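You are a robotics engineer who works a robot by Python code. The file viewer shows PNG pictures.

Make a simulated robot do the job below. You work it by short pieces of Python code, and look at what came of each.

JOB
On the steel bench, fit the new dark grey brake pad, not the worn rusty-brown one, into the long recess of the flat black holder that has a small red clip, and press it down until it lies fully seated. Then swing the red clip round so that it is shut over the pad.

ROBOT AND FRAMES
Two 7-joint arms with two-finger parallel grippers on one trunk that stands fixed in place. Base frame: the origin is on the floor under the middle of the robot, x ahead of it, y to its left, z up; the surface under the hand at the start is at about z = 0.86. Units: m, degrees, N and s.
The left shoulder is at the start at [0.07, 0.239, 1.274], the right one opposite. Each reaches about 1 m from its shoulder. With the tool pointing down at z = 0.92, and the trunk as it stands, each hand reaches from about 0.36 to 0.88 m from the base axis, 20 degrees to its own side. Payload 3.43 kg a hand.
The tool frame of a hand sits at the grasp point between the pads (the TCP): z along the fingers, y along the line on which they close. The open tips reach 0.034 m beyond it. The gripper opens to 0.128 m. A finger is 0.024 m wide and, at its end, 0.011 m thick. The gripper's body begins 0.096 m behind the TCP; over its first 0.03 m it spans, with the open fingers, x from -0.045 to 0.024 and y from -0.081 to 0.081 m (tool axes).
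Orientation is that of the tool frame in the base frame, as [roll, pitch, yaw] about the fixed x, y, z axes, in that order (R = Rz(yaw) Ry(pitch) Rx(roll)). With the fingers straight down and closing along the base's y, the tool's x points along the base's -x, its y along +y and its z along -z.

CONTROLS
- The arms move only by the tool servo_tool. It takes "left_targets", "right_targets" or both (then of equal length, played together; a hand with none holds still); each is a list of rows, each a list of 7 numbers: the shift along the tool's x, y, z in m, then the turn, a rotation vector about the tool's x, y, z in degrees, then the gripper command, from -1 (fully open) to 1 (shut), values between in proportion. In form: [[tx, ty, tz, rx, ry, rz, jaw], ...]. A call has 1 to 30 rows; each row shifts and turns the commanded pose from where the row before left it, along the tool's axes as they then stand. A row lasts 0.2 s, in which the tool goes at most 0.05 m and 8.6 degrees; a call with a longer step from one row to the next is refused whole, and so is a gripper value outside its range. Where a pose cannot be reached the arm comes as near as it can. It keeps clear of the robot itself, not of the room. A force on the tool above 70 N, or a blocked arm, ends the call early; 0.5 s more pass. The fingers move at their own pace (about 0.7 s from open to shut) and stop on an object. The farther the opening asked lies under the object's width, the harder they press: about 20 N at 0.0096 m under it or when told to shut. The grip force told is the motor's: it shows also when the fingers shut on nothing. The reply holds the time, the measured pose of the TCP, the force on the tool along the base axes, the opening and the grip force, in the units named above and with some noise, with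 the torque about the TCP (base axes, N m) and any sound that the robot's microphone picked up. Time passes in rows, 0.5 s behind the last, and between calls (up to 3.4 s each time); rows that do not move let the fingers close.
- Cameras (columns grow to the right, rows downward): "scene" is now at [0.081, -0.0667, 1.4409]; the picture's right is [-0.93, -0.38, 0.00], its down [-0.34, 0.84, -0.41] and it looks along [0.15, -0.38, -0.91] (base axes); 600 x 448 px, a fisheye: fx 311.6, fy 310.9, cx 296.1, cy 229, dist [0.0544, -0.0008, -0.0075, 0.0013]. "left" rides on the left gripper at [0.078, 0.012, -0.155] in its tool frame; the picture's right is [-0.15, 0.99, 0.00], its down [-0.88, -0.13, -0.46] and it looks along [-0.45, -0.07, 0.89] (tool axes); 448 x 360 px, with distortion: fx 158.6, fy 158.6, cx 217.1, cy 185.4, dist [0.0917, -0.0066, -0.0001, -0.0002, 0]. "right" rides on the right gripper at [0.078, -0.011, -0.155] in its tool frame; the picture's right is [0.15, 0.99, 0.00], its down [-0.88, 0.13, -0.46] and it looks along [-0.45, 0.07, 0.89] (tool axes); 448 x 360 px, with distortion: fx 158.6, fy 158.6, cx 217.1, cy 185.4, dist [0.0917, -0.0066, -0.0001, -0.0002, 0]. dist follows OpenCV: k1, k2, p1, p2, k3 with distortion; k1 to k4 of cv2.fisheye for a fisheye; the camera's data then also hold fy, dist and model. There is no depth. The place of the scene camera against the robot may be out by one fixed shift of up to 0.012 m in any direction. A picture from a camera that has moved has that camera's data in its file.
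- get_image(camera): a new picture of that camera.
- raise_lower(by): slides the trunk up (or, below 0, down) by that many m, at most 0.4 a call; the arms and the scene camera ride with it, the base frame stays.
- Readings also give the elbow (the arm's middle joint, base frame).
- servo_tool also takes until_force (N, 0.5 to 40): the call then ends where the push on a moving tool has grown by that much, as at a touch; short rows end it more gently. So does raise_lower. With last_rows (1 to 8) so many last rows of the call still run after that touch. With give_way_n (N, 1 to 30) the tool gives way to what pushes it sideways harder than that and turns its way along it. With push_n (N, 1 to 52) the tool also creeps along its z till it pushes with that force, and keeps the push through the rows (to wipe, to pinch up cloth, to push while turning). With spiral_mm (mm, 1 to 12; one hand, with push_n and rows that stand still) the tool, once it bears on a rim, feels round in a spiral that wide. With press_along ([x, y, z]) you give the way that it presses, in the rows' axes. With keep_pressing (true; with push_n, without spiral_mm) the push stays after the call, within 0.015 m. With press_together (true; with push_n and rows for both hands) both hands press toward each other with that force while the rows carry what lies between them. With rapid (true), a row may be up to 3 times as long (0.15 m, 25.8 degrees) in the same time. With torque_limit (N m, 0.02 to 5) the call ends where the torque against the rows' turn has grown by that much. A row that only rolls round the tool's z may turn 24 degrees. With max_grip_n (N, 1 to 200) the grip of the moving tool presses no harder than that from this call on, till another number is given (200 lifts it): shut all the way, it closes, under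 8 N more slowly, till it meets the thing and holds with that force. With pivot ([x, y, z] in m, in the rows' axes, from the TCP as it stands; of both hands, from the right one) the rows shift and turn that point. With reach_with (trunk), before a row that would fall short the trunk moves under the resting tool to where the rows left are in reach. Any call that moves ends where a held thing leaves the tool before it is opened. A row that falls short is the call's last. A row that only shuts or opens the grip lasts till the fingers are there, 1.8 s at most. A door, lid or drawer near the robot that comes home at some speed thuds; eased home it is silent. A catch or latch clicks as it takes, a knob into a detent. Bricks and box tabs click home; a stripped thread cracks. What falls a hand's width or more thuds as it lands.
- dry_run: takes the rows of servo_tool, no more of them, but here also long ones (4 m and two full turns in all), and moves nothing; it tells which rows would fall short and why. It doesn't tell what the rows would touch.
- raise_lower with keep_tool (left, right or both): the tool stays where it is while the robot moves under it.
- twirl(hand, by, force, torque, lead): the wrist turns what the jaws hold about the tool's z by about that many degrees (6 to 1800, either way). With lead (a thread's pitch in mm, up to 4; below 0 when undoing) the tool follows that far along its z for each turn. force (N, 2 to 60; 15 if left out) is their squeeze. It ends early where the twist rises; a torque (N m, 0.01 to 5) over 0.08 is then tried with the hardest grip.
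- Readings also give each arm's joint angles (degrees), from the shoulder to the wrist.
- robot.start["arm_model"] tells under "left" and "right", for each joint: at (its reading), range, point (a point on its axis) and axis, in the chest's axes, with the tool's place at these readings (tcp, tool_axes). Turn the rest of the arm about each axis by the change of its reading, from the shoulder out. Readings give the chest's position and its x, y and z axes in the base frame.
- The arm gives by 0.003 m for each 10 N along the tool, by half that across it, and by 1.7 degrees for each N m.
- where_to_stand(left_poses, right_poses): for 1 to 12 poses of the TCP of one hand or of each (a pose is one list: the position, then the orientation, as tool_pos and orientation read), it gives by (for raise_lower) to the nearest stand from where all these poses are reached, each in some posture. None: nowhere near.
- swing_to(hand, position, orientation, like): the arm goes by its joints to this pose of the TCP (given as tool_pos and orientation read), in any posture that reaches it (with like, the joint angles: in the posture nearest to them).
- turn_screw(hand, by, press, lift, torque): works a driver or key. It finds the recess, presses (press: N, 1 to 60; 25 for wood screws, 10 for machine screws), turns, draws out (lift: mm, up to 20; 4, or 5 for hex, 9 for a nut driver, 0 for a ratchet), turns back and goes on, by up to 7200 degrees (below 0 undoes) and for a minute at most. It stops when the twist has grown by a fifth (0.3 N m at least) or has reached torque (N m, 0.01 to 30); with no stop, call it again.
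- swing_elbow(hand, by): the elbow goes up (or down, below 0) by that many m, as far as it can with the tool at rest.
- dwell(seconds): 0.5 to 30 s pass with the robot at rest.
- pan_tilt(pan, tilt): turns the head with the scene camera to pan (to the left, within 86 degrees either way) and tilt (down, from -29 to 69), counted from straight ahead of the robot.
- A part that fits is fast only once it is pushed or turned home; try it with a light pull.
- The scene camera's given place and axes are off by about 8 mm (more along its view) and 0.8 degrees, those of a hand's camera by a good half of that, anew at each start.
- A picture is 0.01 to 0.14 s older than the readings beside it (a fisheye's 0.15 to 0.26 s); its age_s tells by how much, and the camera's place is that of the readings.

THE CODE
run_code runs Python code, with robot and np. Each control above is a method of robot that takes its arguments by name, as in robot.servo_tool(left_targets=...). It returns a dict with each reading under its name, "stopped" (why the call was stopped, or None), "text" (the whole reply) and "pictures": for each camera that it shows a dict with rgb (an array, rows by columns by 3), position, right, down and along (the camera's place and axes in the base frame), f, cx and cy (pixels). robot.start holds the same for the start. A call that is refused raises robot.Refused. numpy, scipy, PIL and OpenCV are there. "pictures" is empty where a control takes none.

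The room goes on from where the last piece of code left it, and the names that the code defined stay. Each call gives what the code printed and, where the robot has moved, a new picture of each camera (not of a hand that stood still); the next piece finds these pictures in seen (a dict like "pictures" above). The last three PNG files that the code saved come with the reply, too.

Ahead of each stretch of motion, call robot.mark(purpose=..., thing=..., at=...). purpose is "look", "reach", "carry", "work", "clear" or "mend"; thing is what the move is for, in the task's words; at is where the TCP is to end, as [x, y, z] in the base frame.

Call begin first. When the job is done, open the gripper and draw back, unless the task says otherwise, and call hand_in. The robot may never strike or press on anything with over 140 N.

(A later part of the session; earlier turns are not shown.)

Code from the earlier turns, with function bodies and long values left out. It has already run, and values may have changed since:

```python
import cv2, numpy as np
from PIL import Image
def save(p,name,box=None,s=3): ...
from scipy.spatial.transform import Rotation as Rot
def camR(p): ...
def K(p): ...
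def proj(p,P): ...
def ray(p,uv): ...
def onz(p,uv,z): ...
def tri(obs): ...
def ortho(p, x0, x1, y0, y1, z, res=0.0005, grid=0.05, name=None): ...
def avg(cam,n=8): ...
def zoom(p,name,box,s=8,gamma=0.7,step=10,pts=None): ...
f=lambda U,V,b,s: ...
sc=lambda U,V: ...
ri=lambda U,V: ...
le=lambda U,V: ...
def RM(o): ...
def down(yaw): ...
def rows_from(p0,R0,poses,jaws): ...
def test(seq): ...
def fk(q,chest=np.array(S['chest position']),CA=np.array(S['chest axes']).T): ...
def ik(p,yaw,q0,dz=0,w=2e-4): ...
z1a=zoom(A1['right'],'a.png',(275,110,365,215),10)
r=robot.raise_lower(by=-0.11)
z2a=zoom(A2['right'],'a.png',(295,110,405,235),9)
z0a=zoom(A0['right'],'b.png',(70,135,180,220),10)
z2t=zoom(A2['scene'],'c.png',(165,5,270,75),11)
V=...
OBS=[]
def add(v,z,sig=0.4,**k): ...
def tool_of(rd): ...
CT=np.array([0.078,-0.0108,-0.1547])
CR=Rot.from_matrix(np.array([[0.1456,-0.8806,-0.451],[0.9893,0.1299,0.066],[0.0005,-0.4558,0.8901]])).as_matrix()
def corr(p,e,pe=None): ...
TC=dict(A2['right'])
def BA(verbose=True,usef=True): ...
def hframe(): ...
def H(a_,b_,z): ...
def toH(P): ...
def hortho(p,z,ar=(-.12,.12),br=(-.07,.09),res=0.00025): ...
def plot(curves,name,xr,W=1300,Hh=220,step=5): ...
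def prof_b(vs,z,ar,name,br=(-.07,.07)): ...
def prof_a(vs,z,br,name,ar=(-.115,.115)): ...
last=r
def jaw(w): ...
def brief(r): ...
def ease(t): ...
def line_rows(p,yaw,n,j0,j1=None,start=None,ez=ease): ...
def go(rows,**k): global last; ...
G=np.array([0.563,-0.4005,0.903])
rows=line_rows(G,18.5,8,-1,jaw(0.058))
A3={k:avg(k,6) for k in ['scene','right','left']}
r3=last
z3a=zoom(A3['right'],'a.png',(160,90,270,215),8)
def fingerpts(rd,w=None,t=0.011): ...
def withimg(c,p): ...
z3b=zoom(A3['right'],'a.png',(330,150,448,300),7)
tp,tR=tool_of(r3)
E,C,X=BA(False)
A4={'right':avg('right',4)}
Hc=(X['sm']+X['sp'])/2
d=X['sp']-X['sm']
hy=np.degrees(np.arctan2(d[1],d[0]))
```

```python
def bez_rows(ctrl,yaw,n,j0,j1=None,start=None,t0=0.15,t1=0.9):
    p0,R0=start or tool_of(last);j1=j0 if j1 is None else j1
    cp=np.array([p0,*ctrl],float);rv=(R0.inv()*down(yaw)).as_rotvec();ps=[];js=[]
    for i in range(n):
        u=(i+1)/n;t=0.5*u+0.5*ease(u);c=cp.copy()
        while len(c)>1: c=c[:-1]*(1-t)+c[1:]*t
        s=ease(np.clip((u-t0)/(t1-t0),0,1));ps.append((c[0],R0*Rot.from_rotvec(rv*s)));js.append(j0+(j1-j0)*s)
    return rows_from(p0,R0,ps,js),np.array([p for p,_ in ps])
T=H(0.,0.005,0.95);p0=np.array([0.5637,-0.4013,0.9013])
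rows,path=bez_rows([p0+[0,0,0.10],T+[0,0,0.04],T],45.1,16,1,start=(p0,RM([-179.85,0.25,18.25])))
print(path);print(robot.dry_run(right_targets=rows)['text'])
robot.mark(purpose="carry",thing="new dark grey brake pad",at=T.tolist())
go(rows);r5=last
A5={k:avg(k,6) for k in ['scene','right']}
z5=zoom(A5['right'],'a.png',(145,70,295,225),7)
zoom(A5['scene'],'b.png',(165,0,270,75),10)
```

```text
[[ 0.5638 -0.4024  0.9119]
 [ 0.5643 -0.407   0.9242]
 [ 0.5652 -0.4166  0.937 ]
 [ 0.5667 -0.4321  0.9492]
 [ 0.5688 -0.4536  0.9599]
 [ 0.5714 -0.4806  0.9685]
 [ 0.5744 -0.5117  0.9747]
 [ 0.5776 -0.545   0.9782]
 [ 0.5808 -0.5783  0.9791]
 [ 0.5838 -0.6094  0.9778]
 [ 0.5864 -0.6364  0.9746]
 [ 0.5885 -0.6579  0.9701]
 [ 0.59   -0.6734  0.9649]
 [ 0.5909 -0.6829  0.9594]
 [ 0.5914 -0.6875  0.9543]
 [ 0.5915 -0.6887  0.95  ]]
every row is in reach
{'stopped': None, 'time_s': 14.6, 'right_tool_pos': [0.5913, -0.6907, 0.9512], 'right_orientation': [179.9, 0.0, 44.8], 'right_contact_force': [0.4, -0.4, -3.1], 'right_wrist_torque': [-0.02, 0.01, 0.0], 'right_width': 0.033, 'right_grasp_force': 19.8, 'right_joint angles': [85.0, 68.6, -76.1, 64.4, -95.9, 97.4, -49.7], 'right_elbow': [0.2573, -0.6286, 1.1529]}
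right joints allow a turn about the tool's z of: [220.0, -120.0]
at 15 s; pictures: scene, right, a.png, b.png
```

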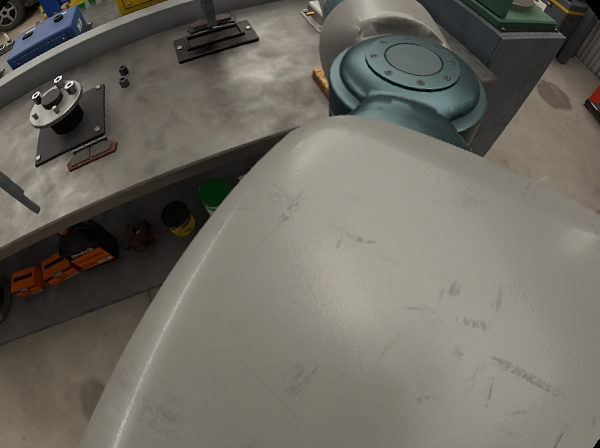

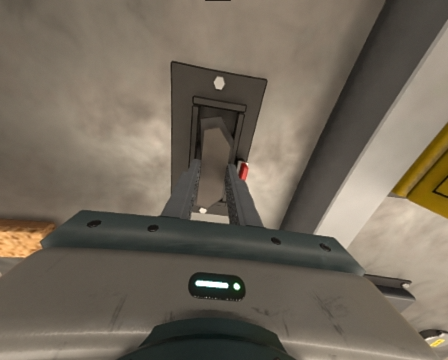

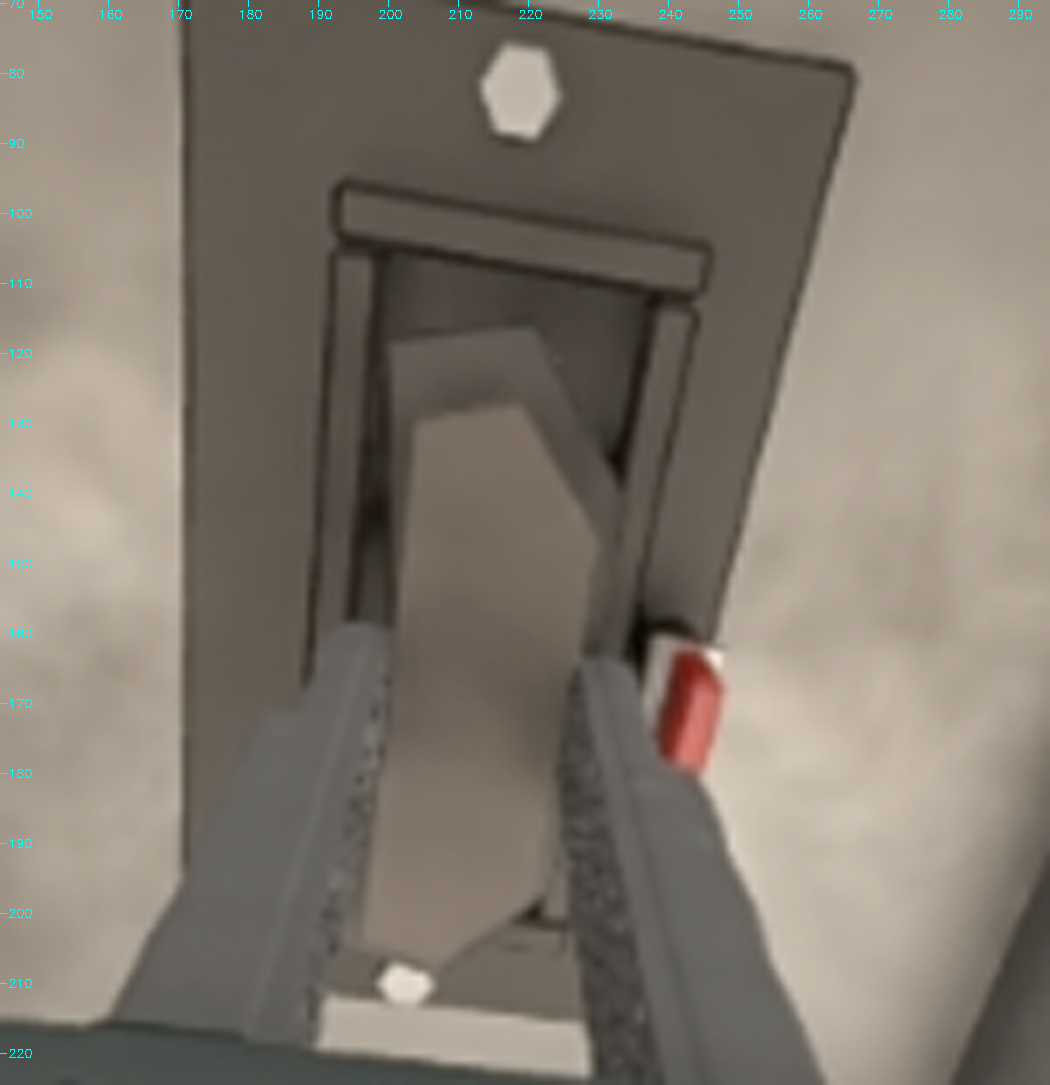

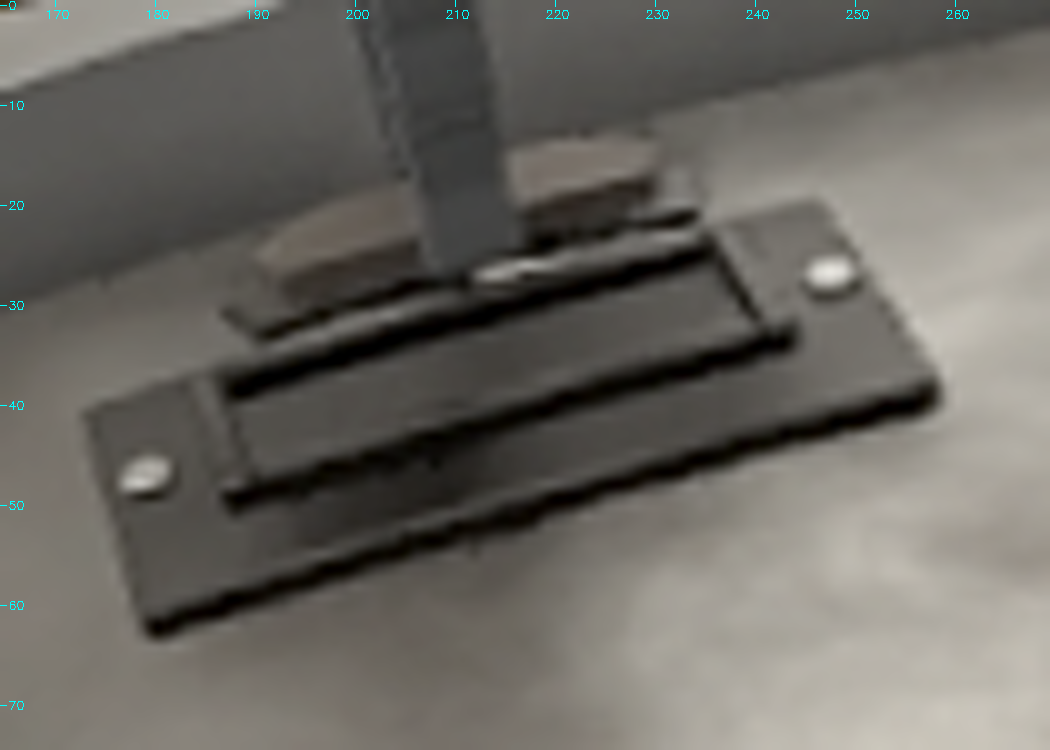

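```python
V['R5']=(A5['right'],'right')
add('R5',z5,.25,sp=(521,92),sm=(406,984))
add('R5',z5,.7,a1=(650,637),a2=(725,648),w1=(707,686),w2=(684,774))
add('R2',z2a,.7,a1=(810,705),a2=(925,690),a3=(805,942),a4=(895,925),w1=(982,757),w2=(965,880))
add('R1',z1a,.7,a3=(657,781),a4=(730,765),w1=(755,597),w2=(752,706))
add('S2',z2t,.7,w1=(441,158),w2=(563,124))
add('R0',z0a,.7,a3=(252,488),a4=(212,520))
add('R3',z3b,.7,a3=(775,833))
E,C,X=BA()
Hc=(X['sm']+X['sp'])/2;d=X['sp']-X['sm'];hy=np.degrees(np.arctan2(d[1],d[0]));print(Hc,hy)
for k in ['a1','a2','a3','a4','w1','w2']: print(k,toH(X[k])*1e3)
def tool_from_cam(p):
    R=Rot.from_matrix(camR(p)@CR.T);return p['position']-R.apply(CT),R
def tool_from_corr(c):
    tc=corr(TC,E['right']);R=Rot.from_matrix(camR(c)@camR(tc).T);return c['position']-R.apply(tc['position']),R
for t in (tool_of(r5),tool_from_cam(A5['right']),tool_from_corr(C['R5'])): print(toH(t[0])*1e3,t[1].as_euler('xyz',degrees=True))
tc=corr(TC,E['right'])
for n,uv,z in [('pF',(388,345),.038),('pE',(535,326),.038),('fF',(416,421),.027),('fE',(523,403),.027),('fD',(600,545),.027)]: print(n,onz(tc,z5(*uv),z)*1e3)
prof_b(['R5','R3'],0.880,(0.056,0.064),'a.png')
prof_a(['R5','R3','R2'],0.880,(0.018,0.026),'b.png')
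Image.fromarray((255*(hortho(C['R5'],0.88,br=(-.07,.2),res=.0003)/255.)**.6).astype(np.uint8)).save('c.png')
# back wall of the bench
print('foot',toH(onz(C['R5'],[(370,30),(300,190)],0.86)))
for z in (.92,.94,.96,.98): print(z,toH(onz(C['R5'],[(440,25),(330,200)],z))[:,1],toH(onz(C['S1'],[(100,65.5),(250,19.5)],z))[:,1])
```

```text
cost 31.422754750903152 147 fg [0.0114 0.0341]
right [ 2.616   2.9463 -3.6671] [-0.3409  0.7397  0.2872] +- [0.5512 0.7014 1.0881] [0.1292 0.1004 0.1246]
left [ 0.1486 -0.1952 -1.1617] [-0.1184 -0.3367  0.3263] +- [2.3304 2.5017 2.5751] [0.2638 0.2363 0.2364]
scene [-7.5935  7.6156 -3.0738] [-0.0756 -0.5059  0.0763] +- [4.9247 3.8307 3.7116] [0.2623 0.3201 0.2411]
a1 [ 0.6213 -0.7084  0.8915] [1.  1.8 2.5]
a2 [ 0.6321 -0.7183  0.8952] [1.  1.9 2.4]
a3 [ 0.5802 -0.7497  0.8933] [1.  2.1 1.9]
a4 [ 0.591  -0.7594  0.8953] [1.2 2.6 2.6]
fA [ 0.5111 -0.4015  0.8743] [1.  1.3 1.9]
fB [ 0.5118 -0.4186  0.8737] [1.  1.3 1.9]
fC [ 0.5347 -0.4282  0.8737] [1.1 1.5 2. ]
fD [ 0.6012 -0.4059  0.8739] [0.6 0.7 2. ]
fE [ 0.615  -0.3842  0.8747] [0.6 0.6 2.1]
fF [ 0.6058 -0.3705  0.8736] [0.6 0.6 1.8]
hs [ 0.6786 -0.3056  0.8743] [0.7 0.7 1.9]
n1 [ 0.7282 -0.4609  0.8789] [0.7 0.8 1.8]
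n2 [ 0.7706 -0.5035  0.8786] [1. 1. 2.]
pA [ 0.4999 -0.3993  0.8625] [0.8 0.6 1.6]
pB [ 0.5011 -0.4225  0.863 ] [0.7 0.7 1.6]
pC [ 0.5323 -0.4339  0.8634] [0.9 0.8 2.2]
pD [ 0.6082 -0.4093  0.8614] [0.9 1.1 6.4]
pE [ 0.6257 -0.3816  0.8627] [0.6 0.6 2.1]
pF [ 0.6131 -0.3619  0.8632] [0.6 0.6 1.8]
sm [ 0.5179 -0.7541  0.8756] [0.8 0.9 1.5]
sp [ 0.655  -0.6181  0.875 ] [0.6 0.6 1.3]
w1 [ 0.6261 -0.7153  0.9126] [0.9 1.6 2. ]
w2 [ 0.6069 -0.736   0.9115] [1.2 2.6 2.4]
out ('R5', 'w2') [-0.6785  5.5481]
fing [-0.2378  0.3269 -0.046   0.358   0.0183 -0.0863 -0.2467 -0.3007]
[ 0.5864 -0.6861  0.8753] 44.75146353870679
a1 [  9.0447  40.4305 891.4587]
a2 [  9.7804  55.0251 895.1722]
a3 [-49.1727  40.7749 893.346 ]
a4 [-48.3955  55.3075 895.3401]
w1 [  7.5598  48.6738 912.56  ]
w2 [-20.555   49.8278 911.4977]
[  0.2295   6.7069 951.2   ] [179.9   0.   44.8]
[ -0.9345   5.4921 951.8294] [-179.9611    0.1003   44.8187]
[ -0.3359   5.5467 951.5731] [-179.968     0.048    44.8135]
pF [[ 57.8156 -22.1051  38.    ]]
pE [[64.0802  1.0202 38.    ]]
fF [[ 48.7547 -15.9676  27.    ]]
fE [[53.8611  0.3761 27.    ]]
fD [[33.8454 16.552  27.    ]]
foot [[ 0.1632  0.1582  0.86  ]
 [-0.0397  0.1676  0.86  ]]
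0.92 [0.1716 0.1721] [0.1989 0.1704]
0.94 [0.1534 0.1538] [0.1605 0.133 ]
0.96 [0.1351 0.1355] [0.1221 0.0957]
0.98 [0.1169 0.1172] [0.0837 0.0584]
at 15 s; pictures: a.png, b.png, c.png
```

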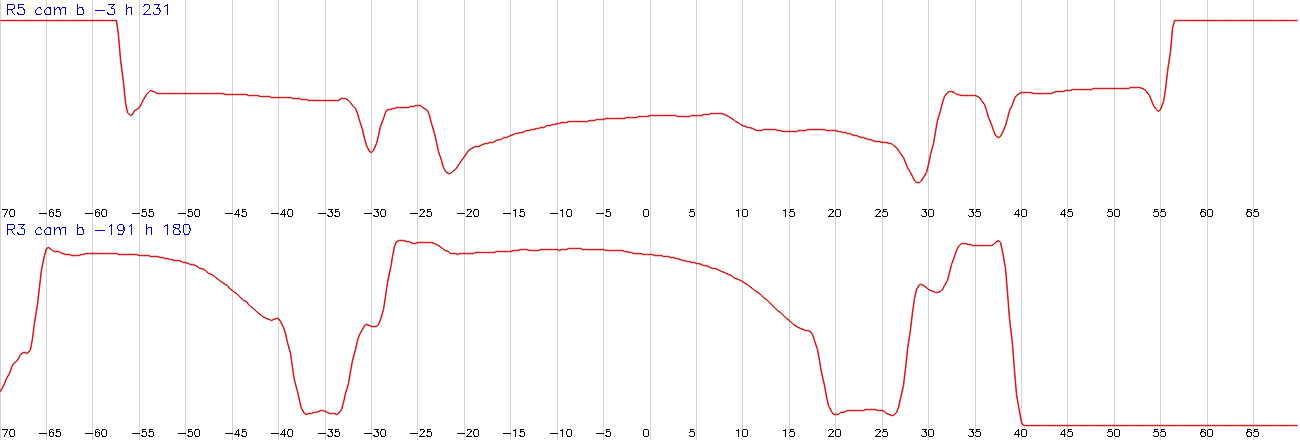

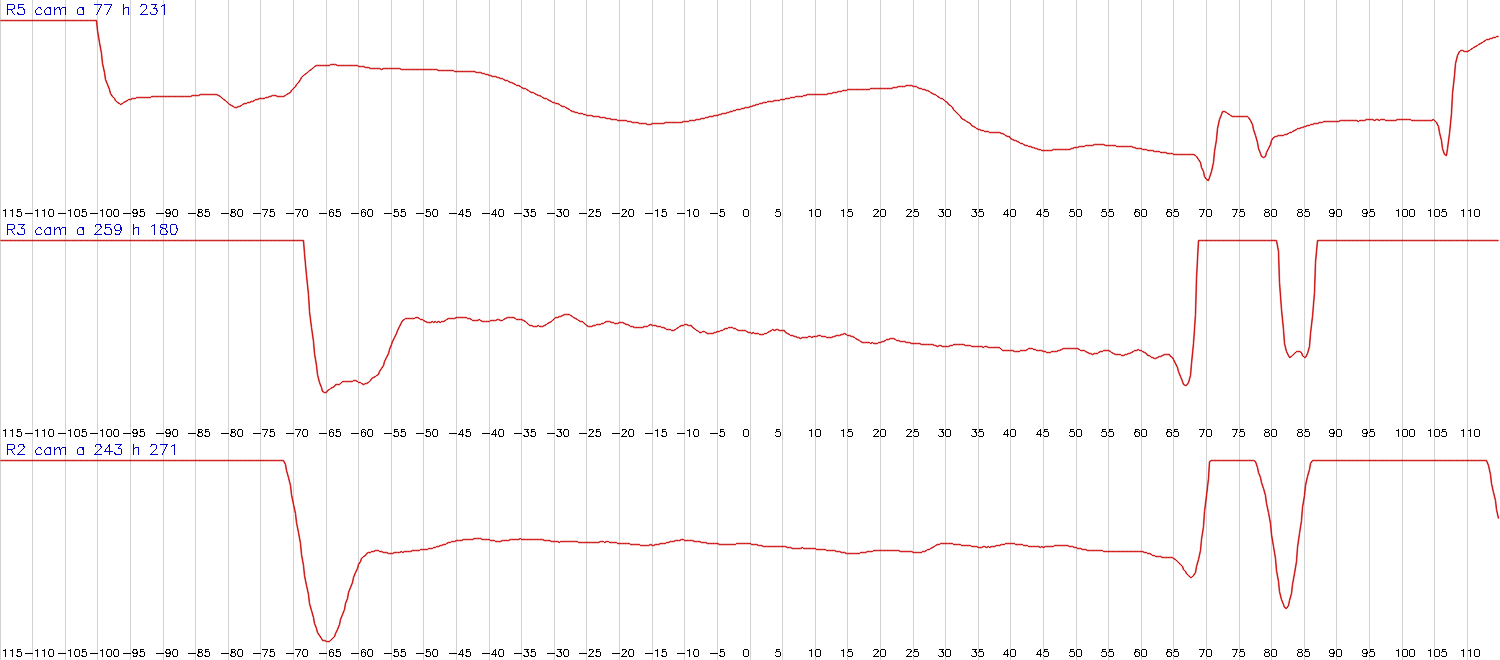

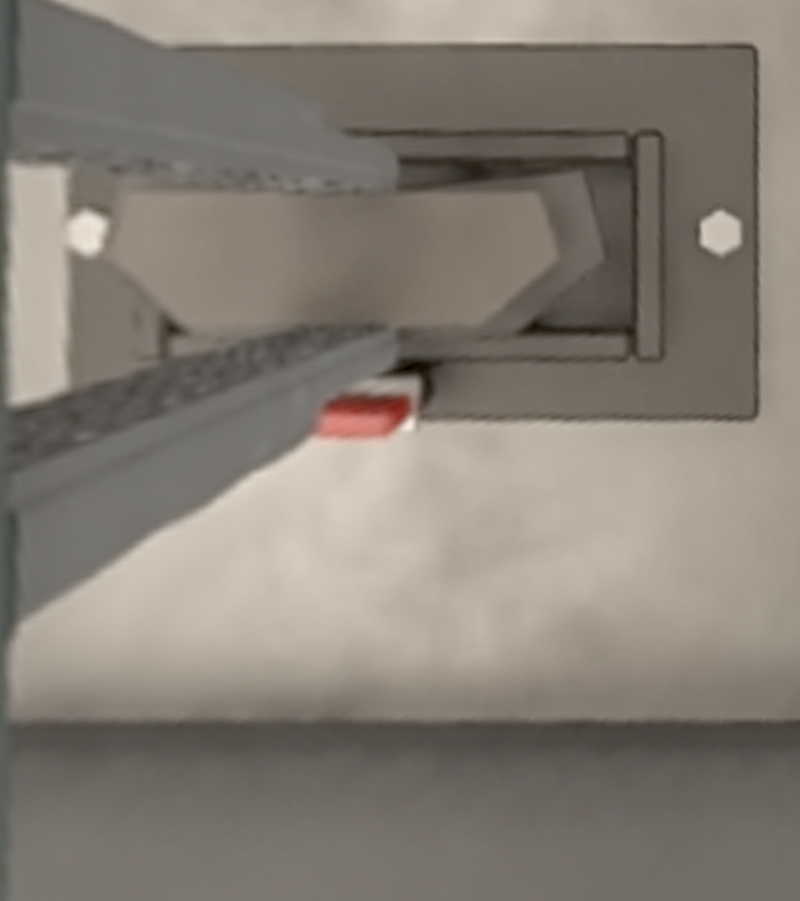

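```python
robot.mark(purpose="carry",thing="new dark grey brake pad",at=H(0.001,0.0038,0.913).tolist())
dz=[.004,.005,.005,.005,.005,.004,.003,.002,.0015,.001,.001,.001,.001,.001,.001]
rows=[[0.0013/4 if i<4 else 0,-0.0017/4 if i<4 else 0,z,0,0,0,1] for i,z in enumerate(dz)]
go(rows,until_force=3);r6=last
print(toH(r6['right_tool_pos']))
A6={k:avg(k,6) for k in ['scene','right']}
z6=zoom(A6['right'],'a.png',(145,70,295,225),7)
zoom(A6['scene'],'b.png',(165,0,270,75),10)
```

```text
{'stopped': "stopped in row 10 (right hand): the force on the tool changed by as much as was asked; the commanded pose now lies on the row's line, as far along as the tool got", 'time_s': 17.1, 'right_tool_pos': [0.5919, -0.6891, 0.9173], 'right_orientation': [179.9, 0.0, 44.8], 'right_contact_force': [0.5, 0.4, -2.4], 'right_wrist_torque': [0.0, 0.03, 0.03], 'right_width': 0.033, 'right_grasp_force': 19.6, 'right_joint angles': [81.5, 68.7, -76.4, 64.9, -95.4, 93.6, -49.2], 'right_elbow': [0.2528, -0.6258, 1.1411]}
right joints allow a turn about the tool's z of: [220.0, -120.0]
stopped in row 10 (right hand): the force on the tool changed by as much as was asked; the commanded pose now lies on the row's line, as far along as the tool got
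[0.0018 0.006  0.9173]
at 17 s; pictures: scene, right, a.png, b.png
```

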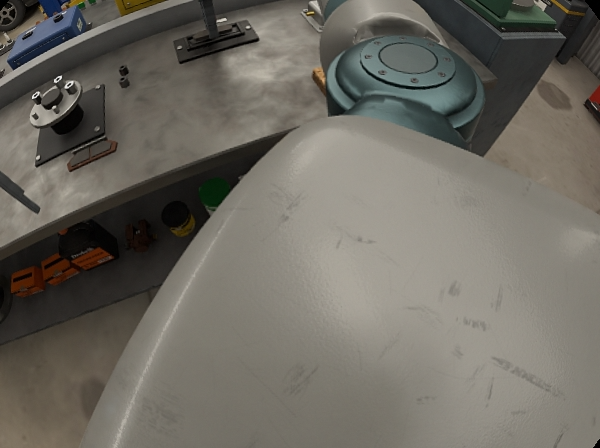

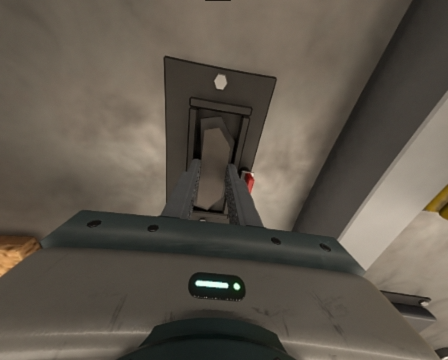

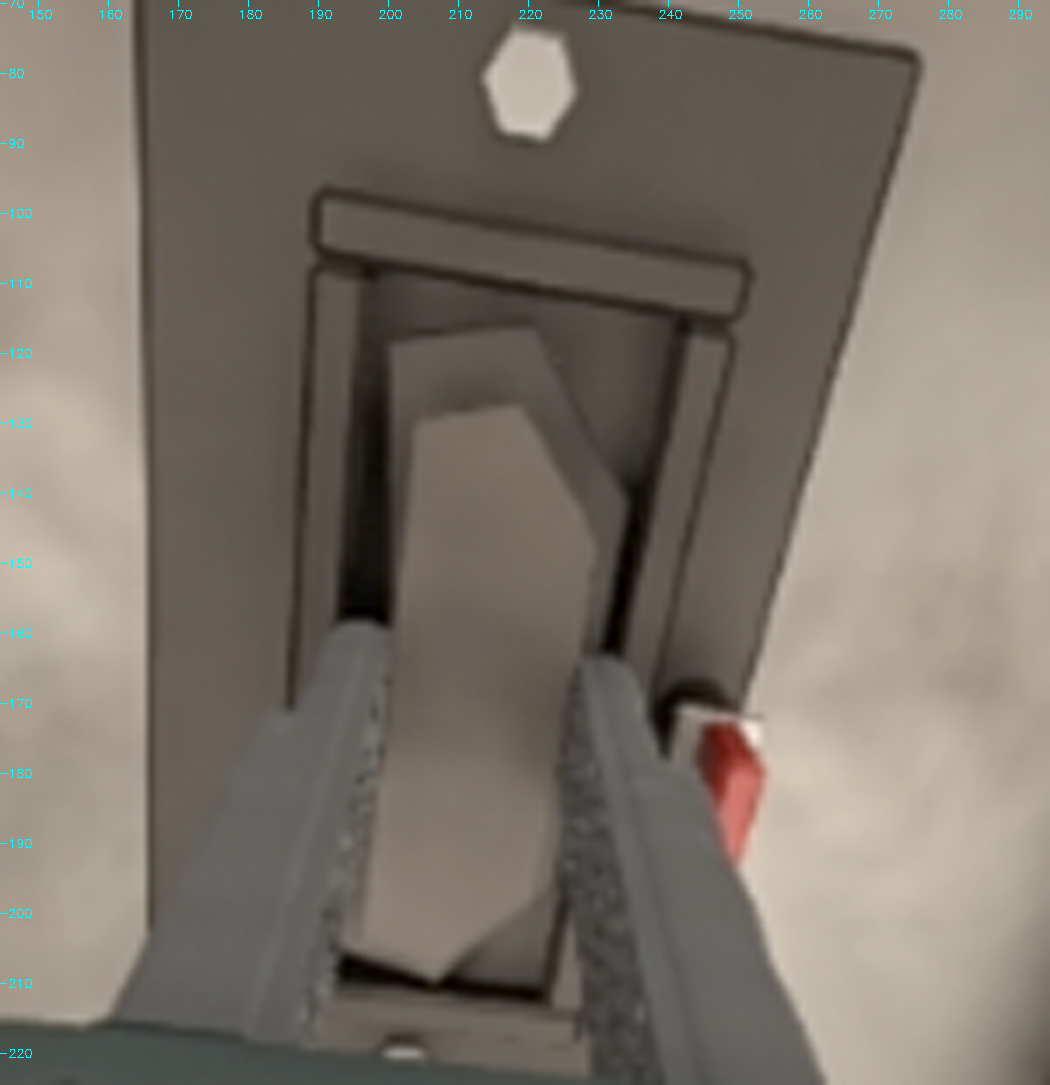

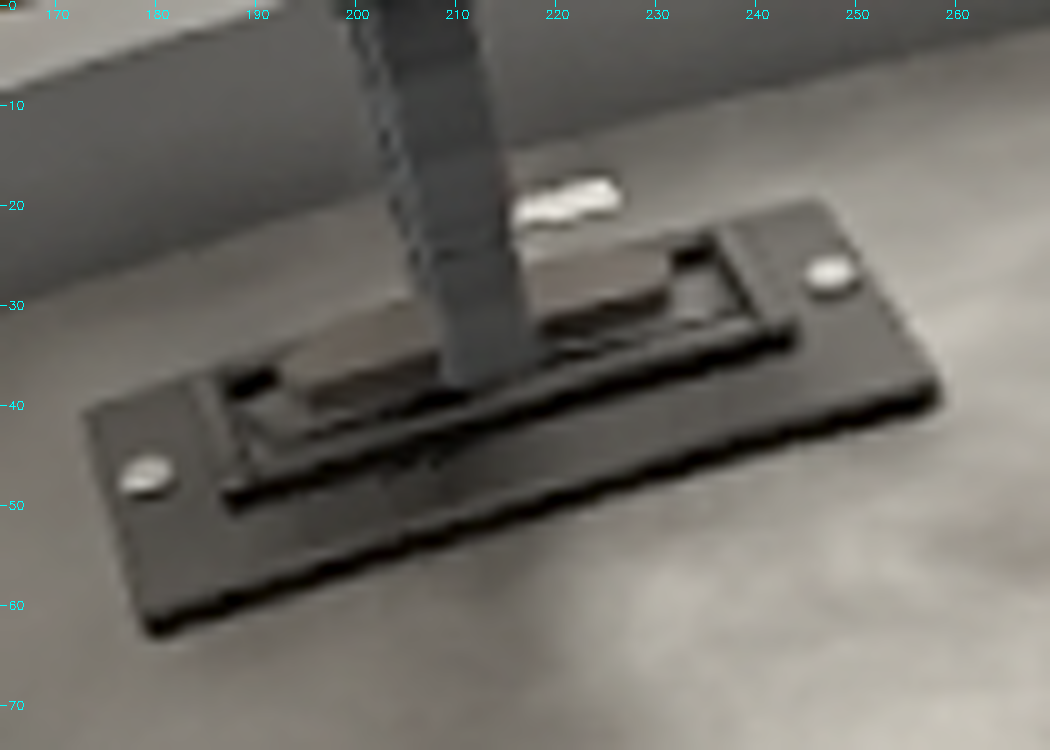

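```python
V['R6']=(A6['right'],'right')
add('R6',z6,.25,sp=(530,85))
add('R6',z6,.7,a1=(679,705),a2=(764,718),w1=(748,772))
OBS[:]=[o for o in OBS if o[:2]!=('R5','w2')]
E,C,X=BA(False)
Hc=(X['sm']+X['sp'])/2;d=X['sp']-X['sm'];hy=np.degrees(np.arctan2(d[1],d[0]));print(Hc,hy)
for k in ['a1','a2','a3','a4','w1','w2']: print(k,toH(X[k])*1e3)
for t in (tool_of(r6),tool_from_cam(A6['right']),tool_from_corr(C['R6'])): print(toH(t[0])*1e3,t[1].as_euler('xyz',degrees=True))
prof_b(['R5','R6'],0.880,(0.056,0.064),'a.png')
prof_a(['R5','R6'],0.880,(0.016,0.024),'b.png')
V['S6']=(A6['scene'],'scene');z6s=zoom(A6['scene'],'c.png',(165,0,270,75),10)
c=corr(A6['scene'],E['scene']);off=np.mean([z6s(146,473)-proj(c,X['sp'])[0],z6s(829,271)-proj(c,X['sm'])[0]],0);print(off);c['cx']+=off[0];c['cy']+=off[1];CS6=c
tp,tR=tool_from_corr(C['R6'])
padT=np.array([[-50,-16.2,27],[48.7,-16,27],[-55,0,27],[53.8,0,27],[-60,-21.5,38],[58,-22,38],[-11.5,-27.5,34],[11.5,-27.5,34]])/1e3
zoom(c,'c.png',(175,5,255,60),14,gamma=.55,pts=np.vstack([tp+tR.apply(padT),H(np.array([-.07,.07,-.07,.07]),np.array([-.029,-.029,.031,.031]),.88)]))
```

```text
[ 0.5872 -0.6863  0.8752] 44.891288047680014
a1 [  8.9296  40.807  891.0702]
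a2 [  9.859   55.3678 894.874 ]
a3 [-49.1945  40.7383 893.3465]
a4 [-48.394   55.2418 895.3986]
w1 [  7.0645  49.3679 911.9604]
w2 [-22.6674  50.0982 911.2101]
[  1.3021   5.3122 917.3   ] [179.9   0.   44.8]
[  1.8075   5.8093 918.8465] [179.9067   0.0944  44.9351]
[  1.4857   5.0006 918.7207] [179.9433   0.1046  44.9264]
[ 0.1385 -0.0655]
at 17 s; pictures: a.png, b.png, c.png
```

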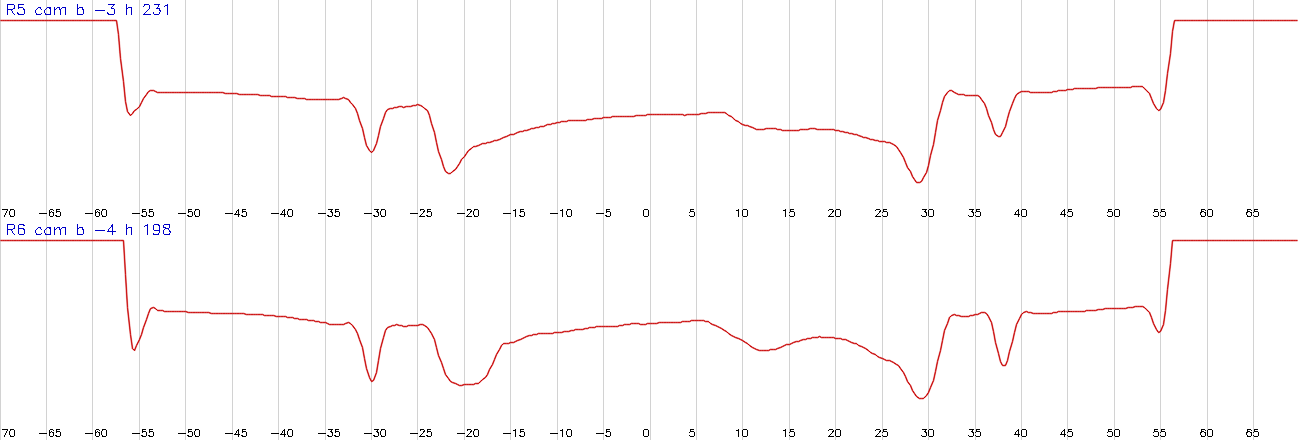

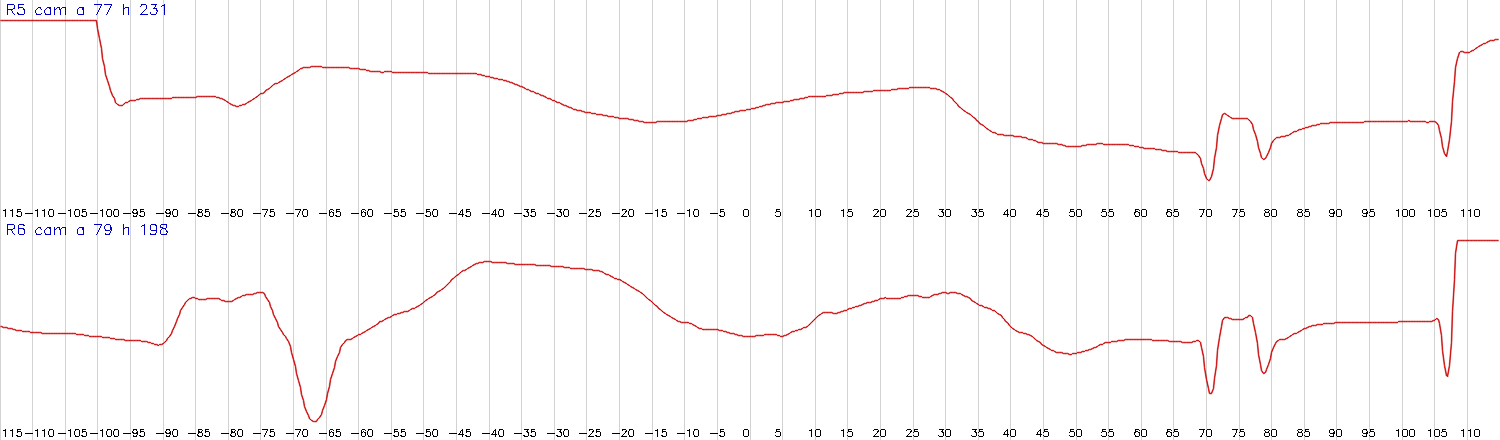

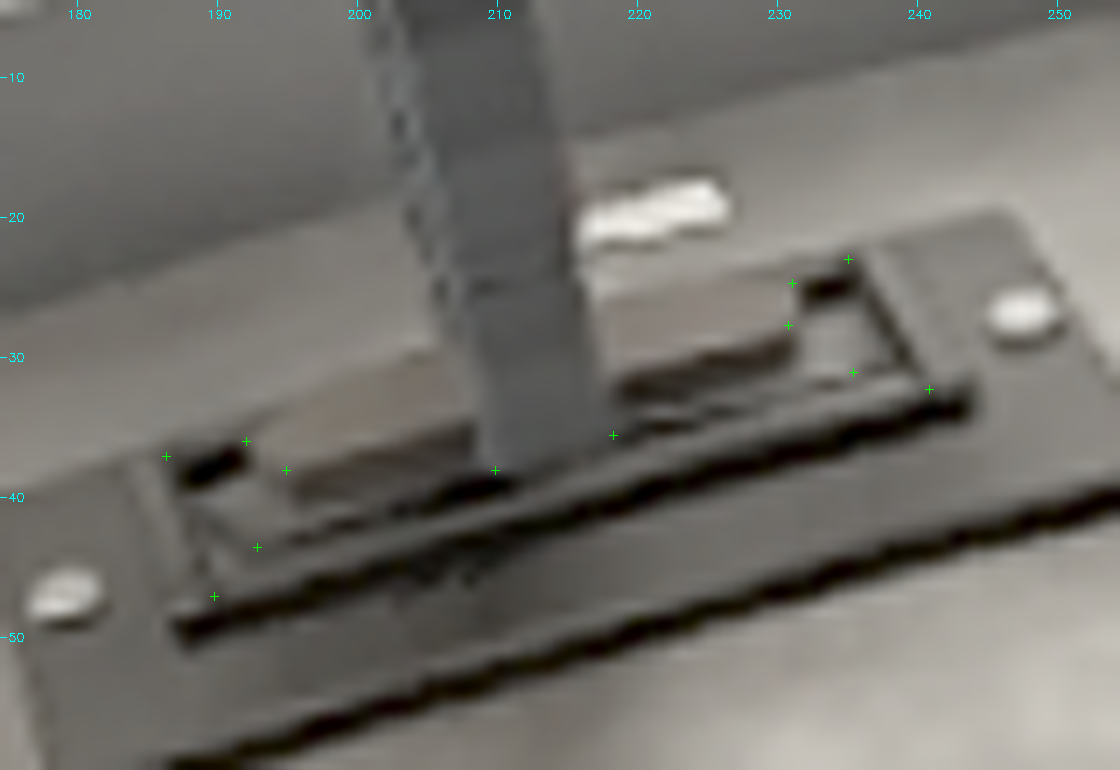

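```python
robot.mark(purpose="work",thing="press the new brake pad down into the recess",at=H(0.001,0.004,0.913).tolist())
rows=[[-0.0001,-0.0004 if i<2 else 0,.001,0,0,0,1] for i in range(7)]
go(rows,until_force=10);r7=last
print(toH(r7['right_tool_pos']))
A7={k:avg(k,6) for k in ['scene','right']}
print(toH(tool_from_cam(A7['right'])[0]))
z7=zoom(A7['right'],'a.png',(145,70,295,225),7)
zoom(A7['scene'],'b.png',(175,5,255,60),14,gamma=.55)
```

```text
{'stopped': "stopped in row 6 (right hand): the force on the tool changed by as much as was asked; the commanded pose now lies on the row's line, as far along as the tool got", 'time_s': 18.9, 'right_tool_pos': [0.5917, -0.6891, 0.9172], 'right_orientation': [179.9, -0.1, 44.8], 'right_contact_force': [-0.1, -0.9, -0.8], 'right_wrist_torque': [0.05, -0.02, 0.03], 'right_width': 0.033, 'right_grasp_force': 20.2, 'right_joint angles': [81.4, 68.8, -76.3, 64.8, -95.4, 93.5, -49.3], 'right_elbow': [0.2527, -0.6253, 1.1384]}
right joints allow a turn about the tool's z of: [220.0, -120.0]
stopped in row 6 (right hand): the force on the tool changed by as much as was asked; the commanded pose now lies on the row's line, as far along as the tool got
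[0.0012 0.0052 0.9172]
[0.0017 0.0056 0.9188]
at 19 s; pictures: scene, a.png, b.png
```

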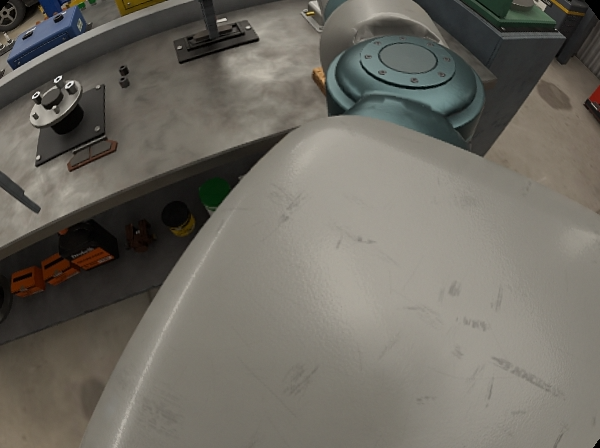

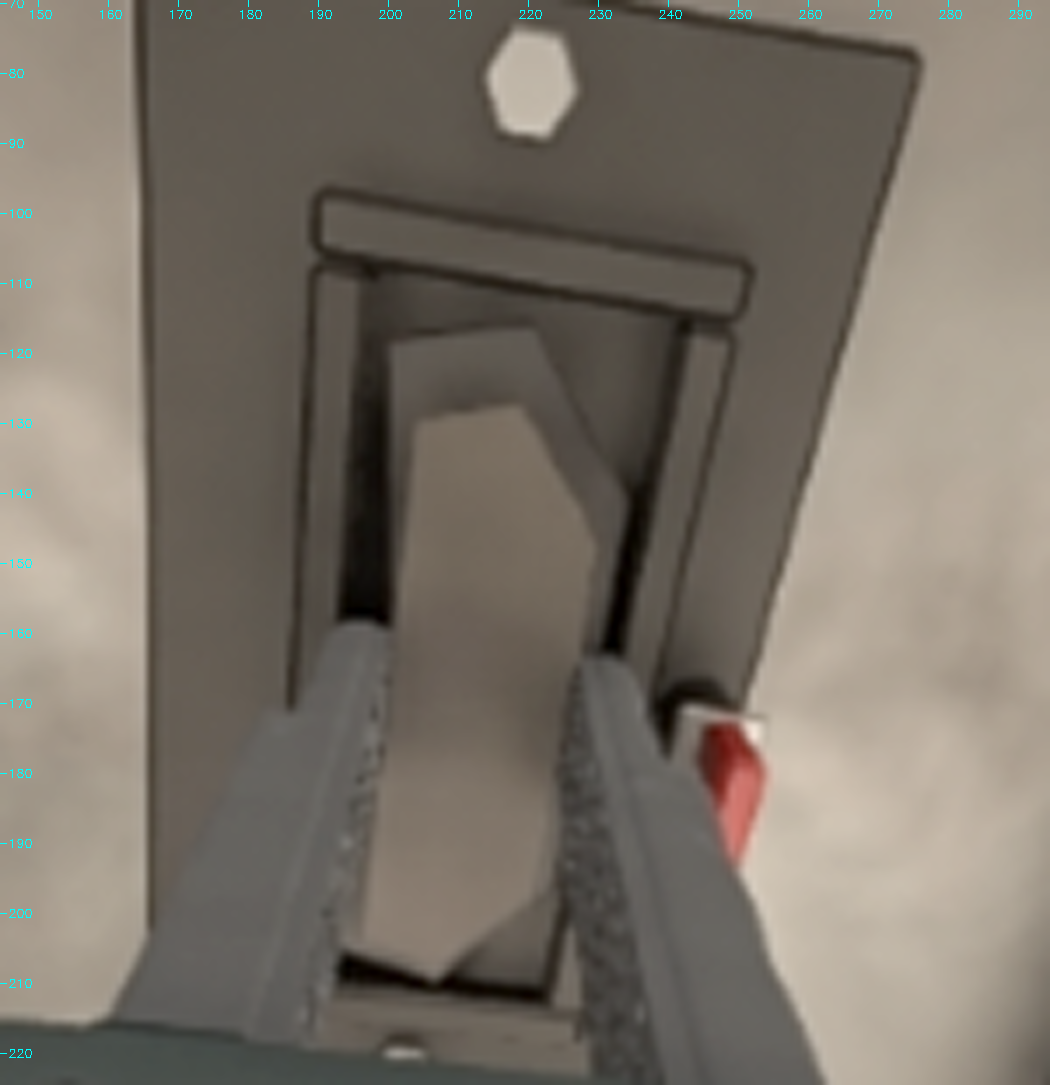

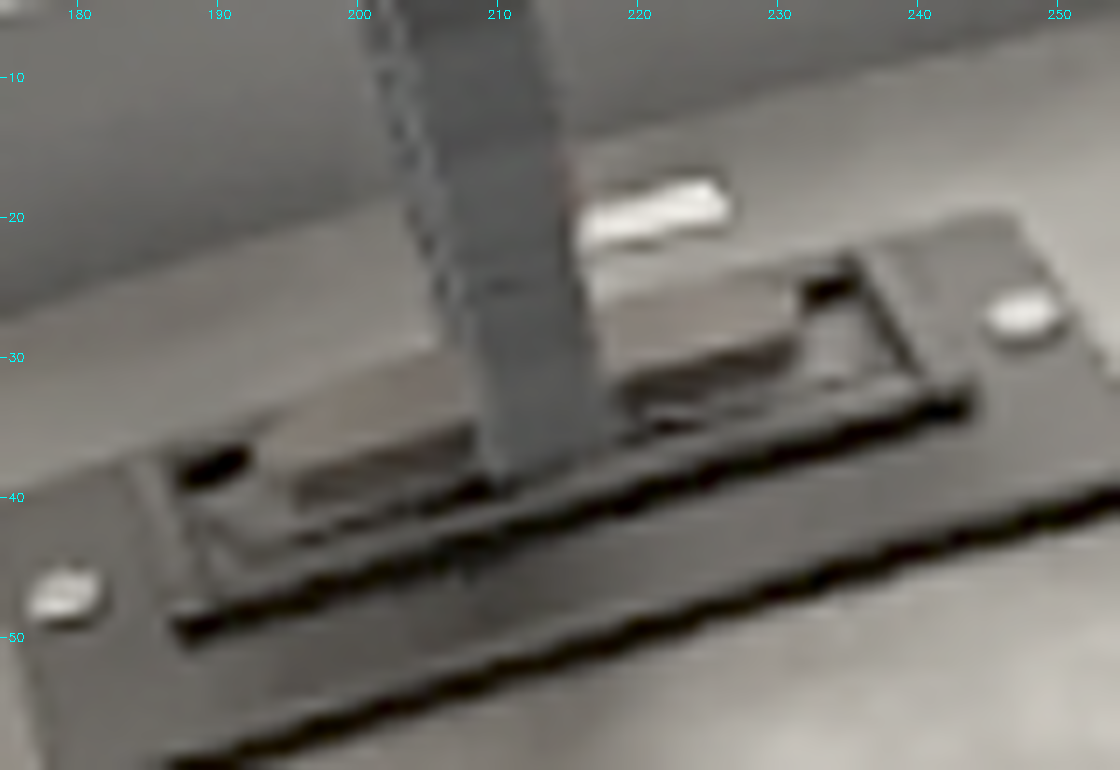

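```python
robot.mark(purpose="clear",thing="new dark grey brake pad",at=H(0.001,0.004,0.933).tolist())
j=jaw(0.041)
go([[0,0,0,0,0,0,j],[0,-0.0003,-0.003,0,0,0,j],[-0.0005,-0.0004,-0.007,0,0,0,j],[-0.0005,0,-0.005,0,0,0,j]]);r8=last
print(toH(r8['right_tool_pos']))
A8={k:avg(k,6) for k in ['scene','right']}
print(toH(tool_from_cam(A8['right'])[0]))
z8=zoom(A8['right'],'a.png',(145,70,295,225),7)
zoom(A8['scene'],'b.png',(175,5,255,60),14,gamma=.55)
```

```text
{'stopped': None, 'time_s': 20.4, 'right_tool_pos': [0.5904, -0.6878, 0.934], 'right_orientation': [180.0, 0.0, 44.8], 'right_contact_force': [-0.3, -0.4, 0.3], 'right_wrist_torque': [0.02, 0.0, -0.01], 'right_width': 0.041, 'right_grasp_force': 0.1, 'right_joint angles': [82.8, 68.7, -75.9, 64.9, -95.7, 95.5, -49.2], 'right_elbow': [0.2555, -0.6259, 1.1471]}
right joints allow a turn about the tool's z of: [220.0, -120.0]
[0.0012 0.0033 0.934 ]
[0.0011 0.0042 0.935 ]
at 20 s; pictures: scene, right, a.png, b.png
```

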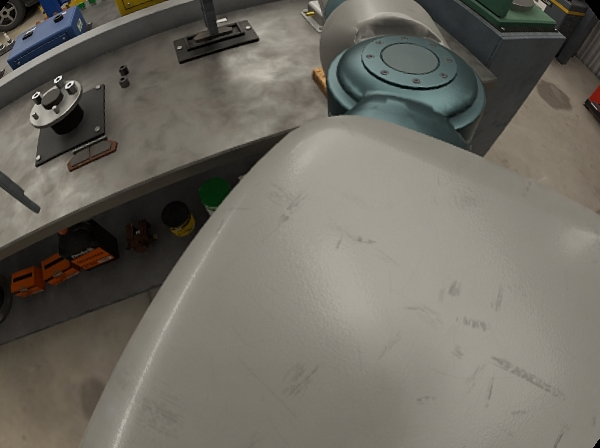

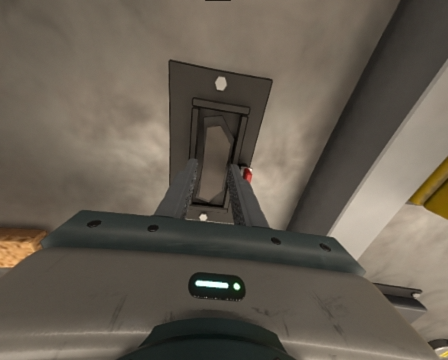

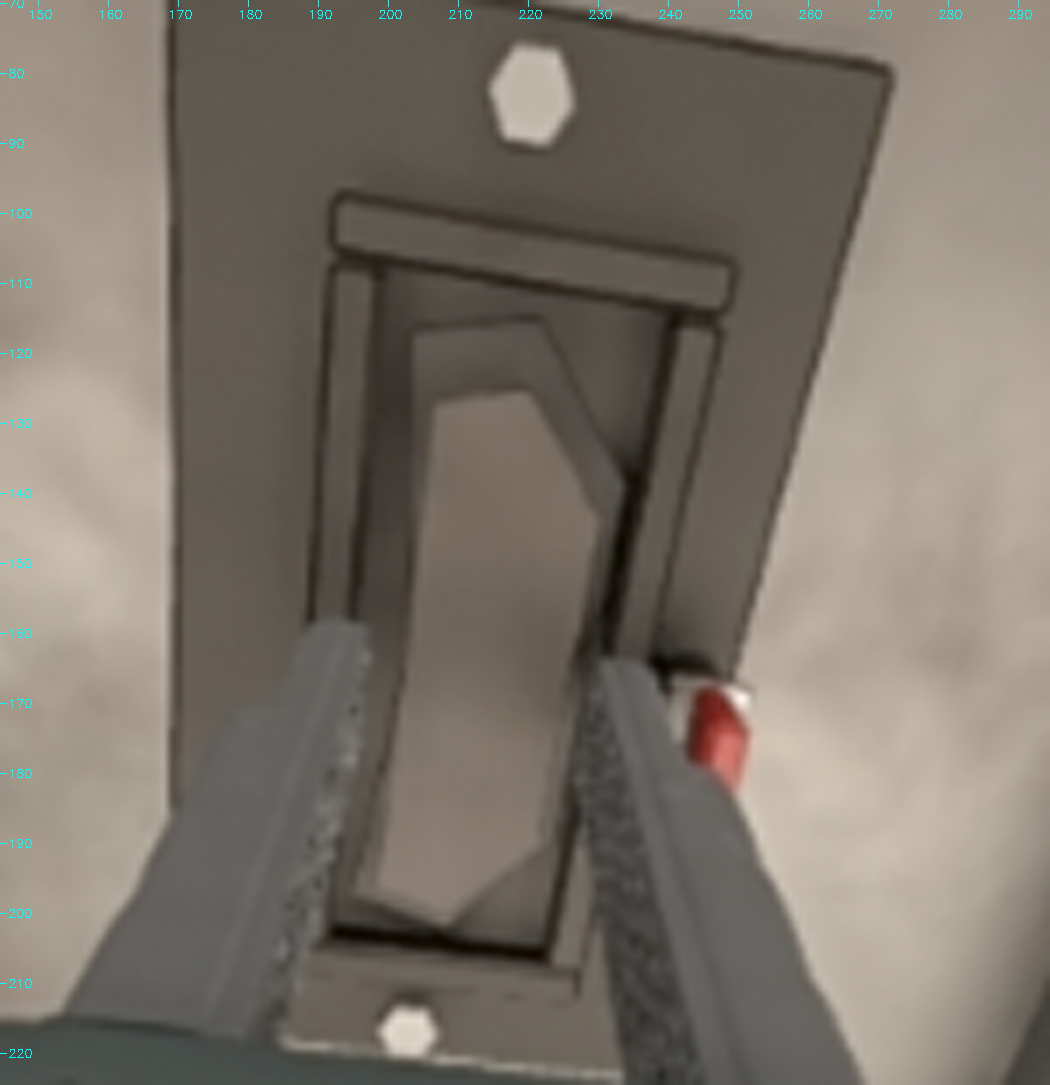

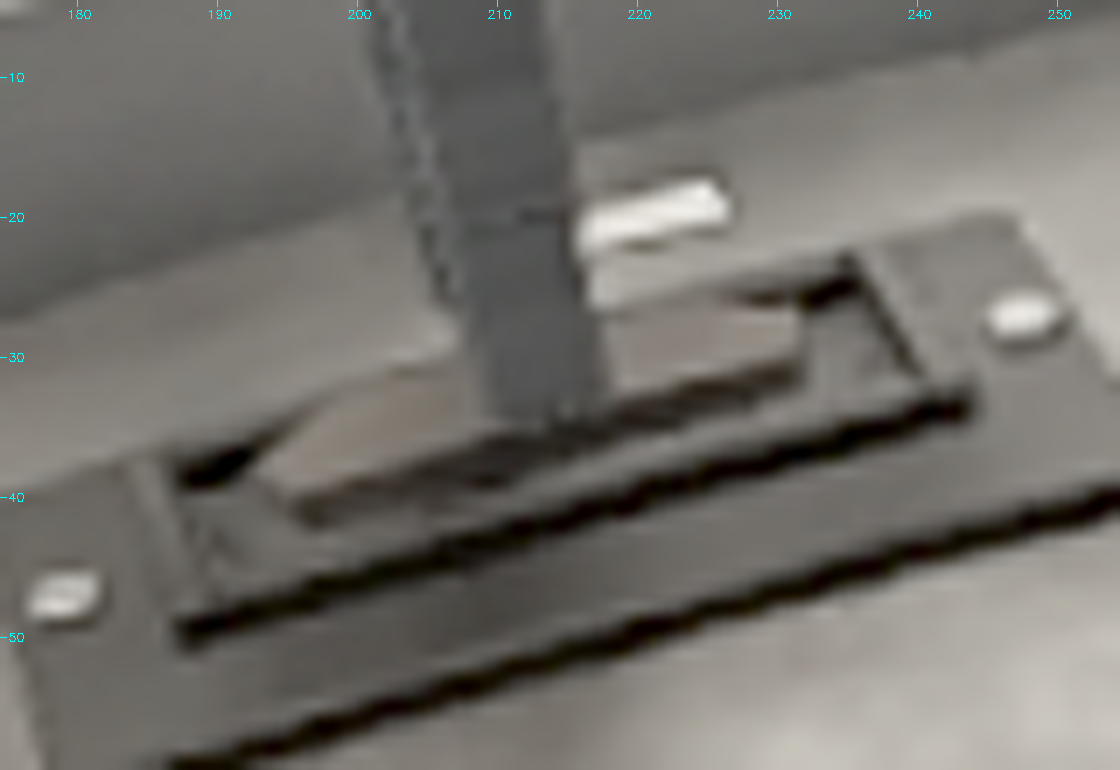

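```python
robot.mark(purpose="work",thing="press the new brake pad down until fully seated",at=H(0.0005,0.0045,0.92).tolist())
rows=[[0,0,.001,0,0,0,jaw(0.02)],[-0.0003,0.0004,.002,0,0,0,1],[-0.0003,0.0004,.003,0,0,0,1],[0,0,.003,0,0,0,1]]+[[0,0,.002,0,0,0,1]]*10
go(rows,until_force=22);r9=last
print(toH(r9['right_tool_pos']))
A9={k:avg(k,6) for k in ['scene','right']}
print(toH(tool_from_cam(A9['right'])[0]))
z9=zoom(A9['right'],'a.png',(145,70,295,225),7)
zoom(A9['scene'],'b.png',(175,5,255,60),14,gamma=.55)
```

```text
{'stopped': "stopped in row 12 (right hand): the force on the tool changed by as much as was asked; the commanded pose now lies on the row's line, as far along as the tool got", 'time_s': 23.5, 'right_tool_pos': [0.5882, -0.6894, 0.9234], 'right_orientation': [179.9, -0.1, 44.8], 'right_contact_force': [1.0, 0.5, 3.9], 'right_wrist_torque': [0.06, 0.0, 0.01], 'right_width': 0.0002, 'right_grasp_force': 15.7, 'right_joint angles': [81.4, 69.0, -75.7, 65.1, -95.6, 94.0, -49.3], 'right_elbow': [0.2524, -0.6248, 1.1409]}
right joints allow a turn about the tool's z of: [220.0, -120.0]
stopped in row 12 (right hand): the force on the tool changed by as much as was asked; the commanded pose now lies on the row's line, as far along as the tool got
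[-0.0015  0.0029  0.9234]
[0.0002 0.0041 0.9243]
at 24 s; pictures: scene, right, a.png, b.png
```

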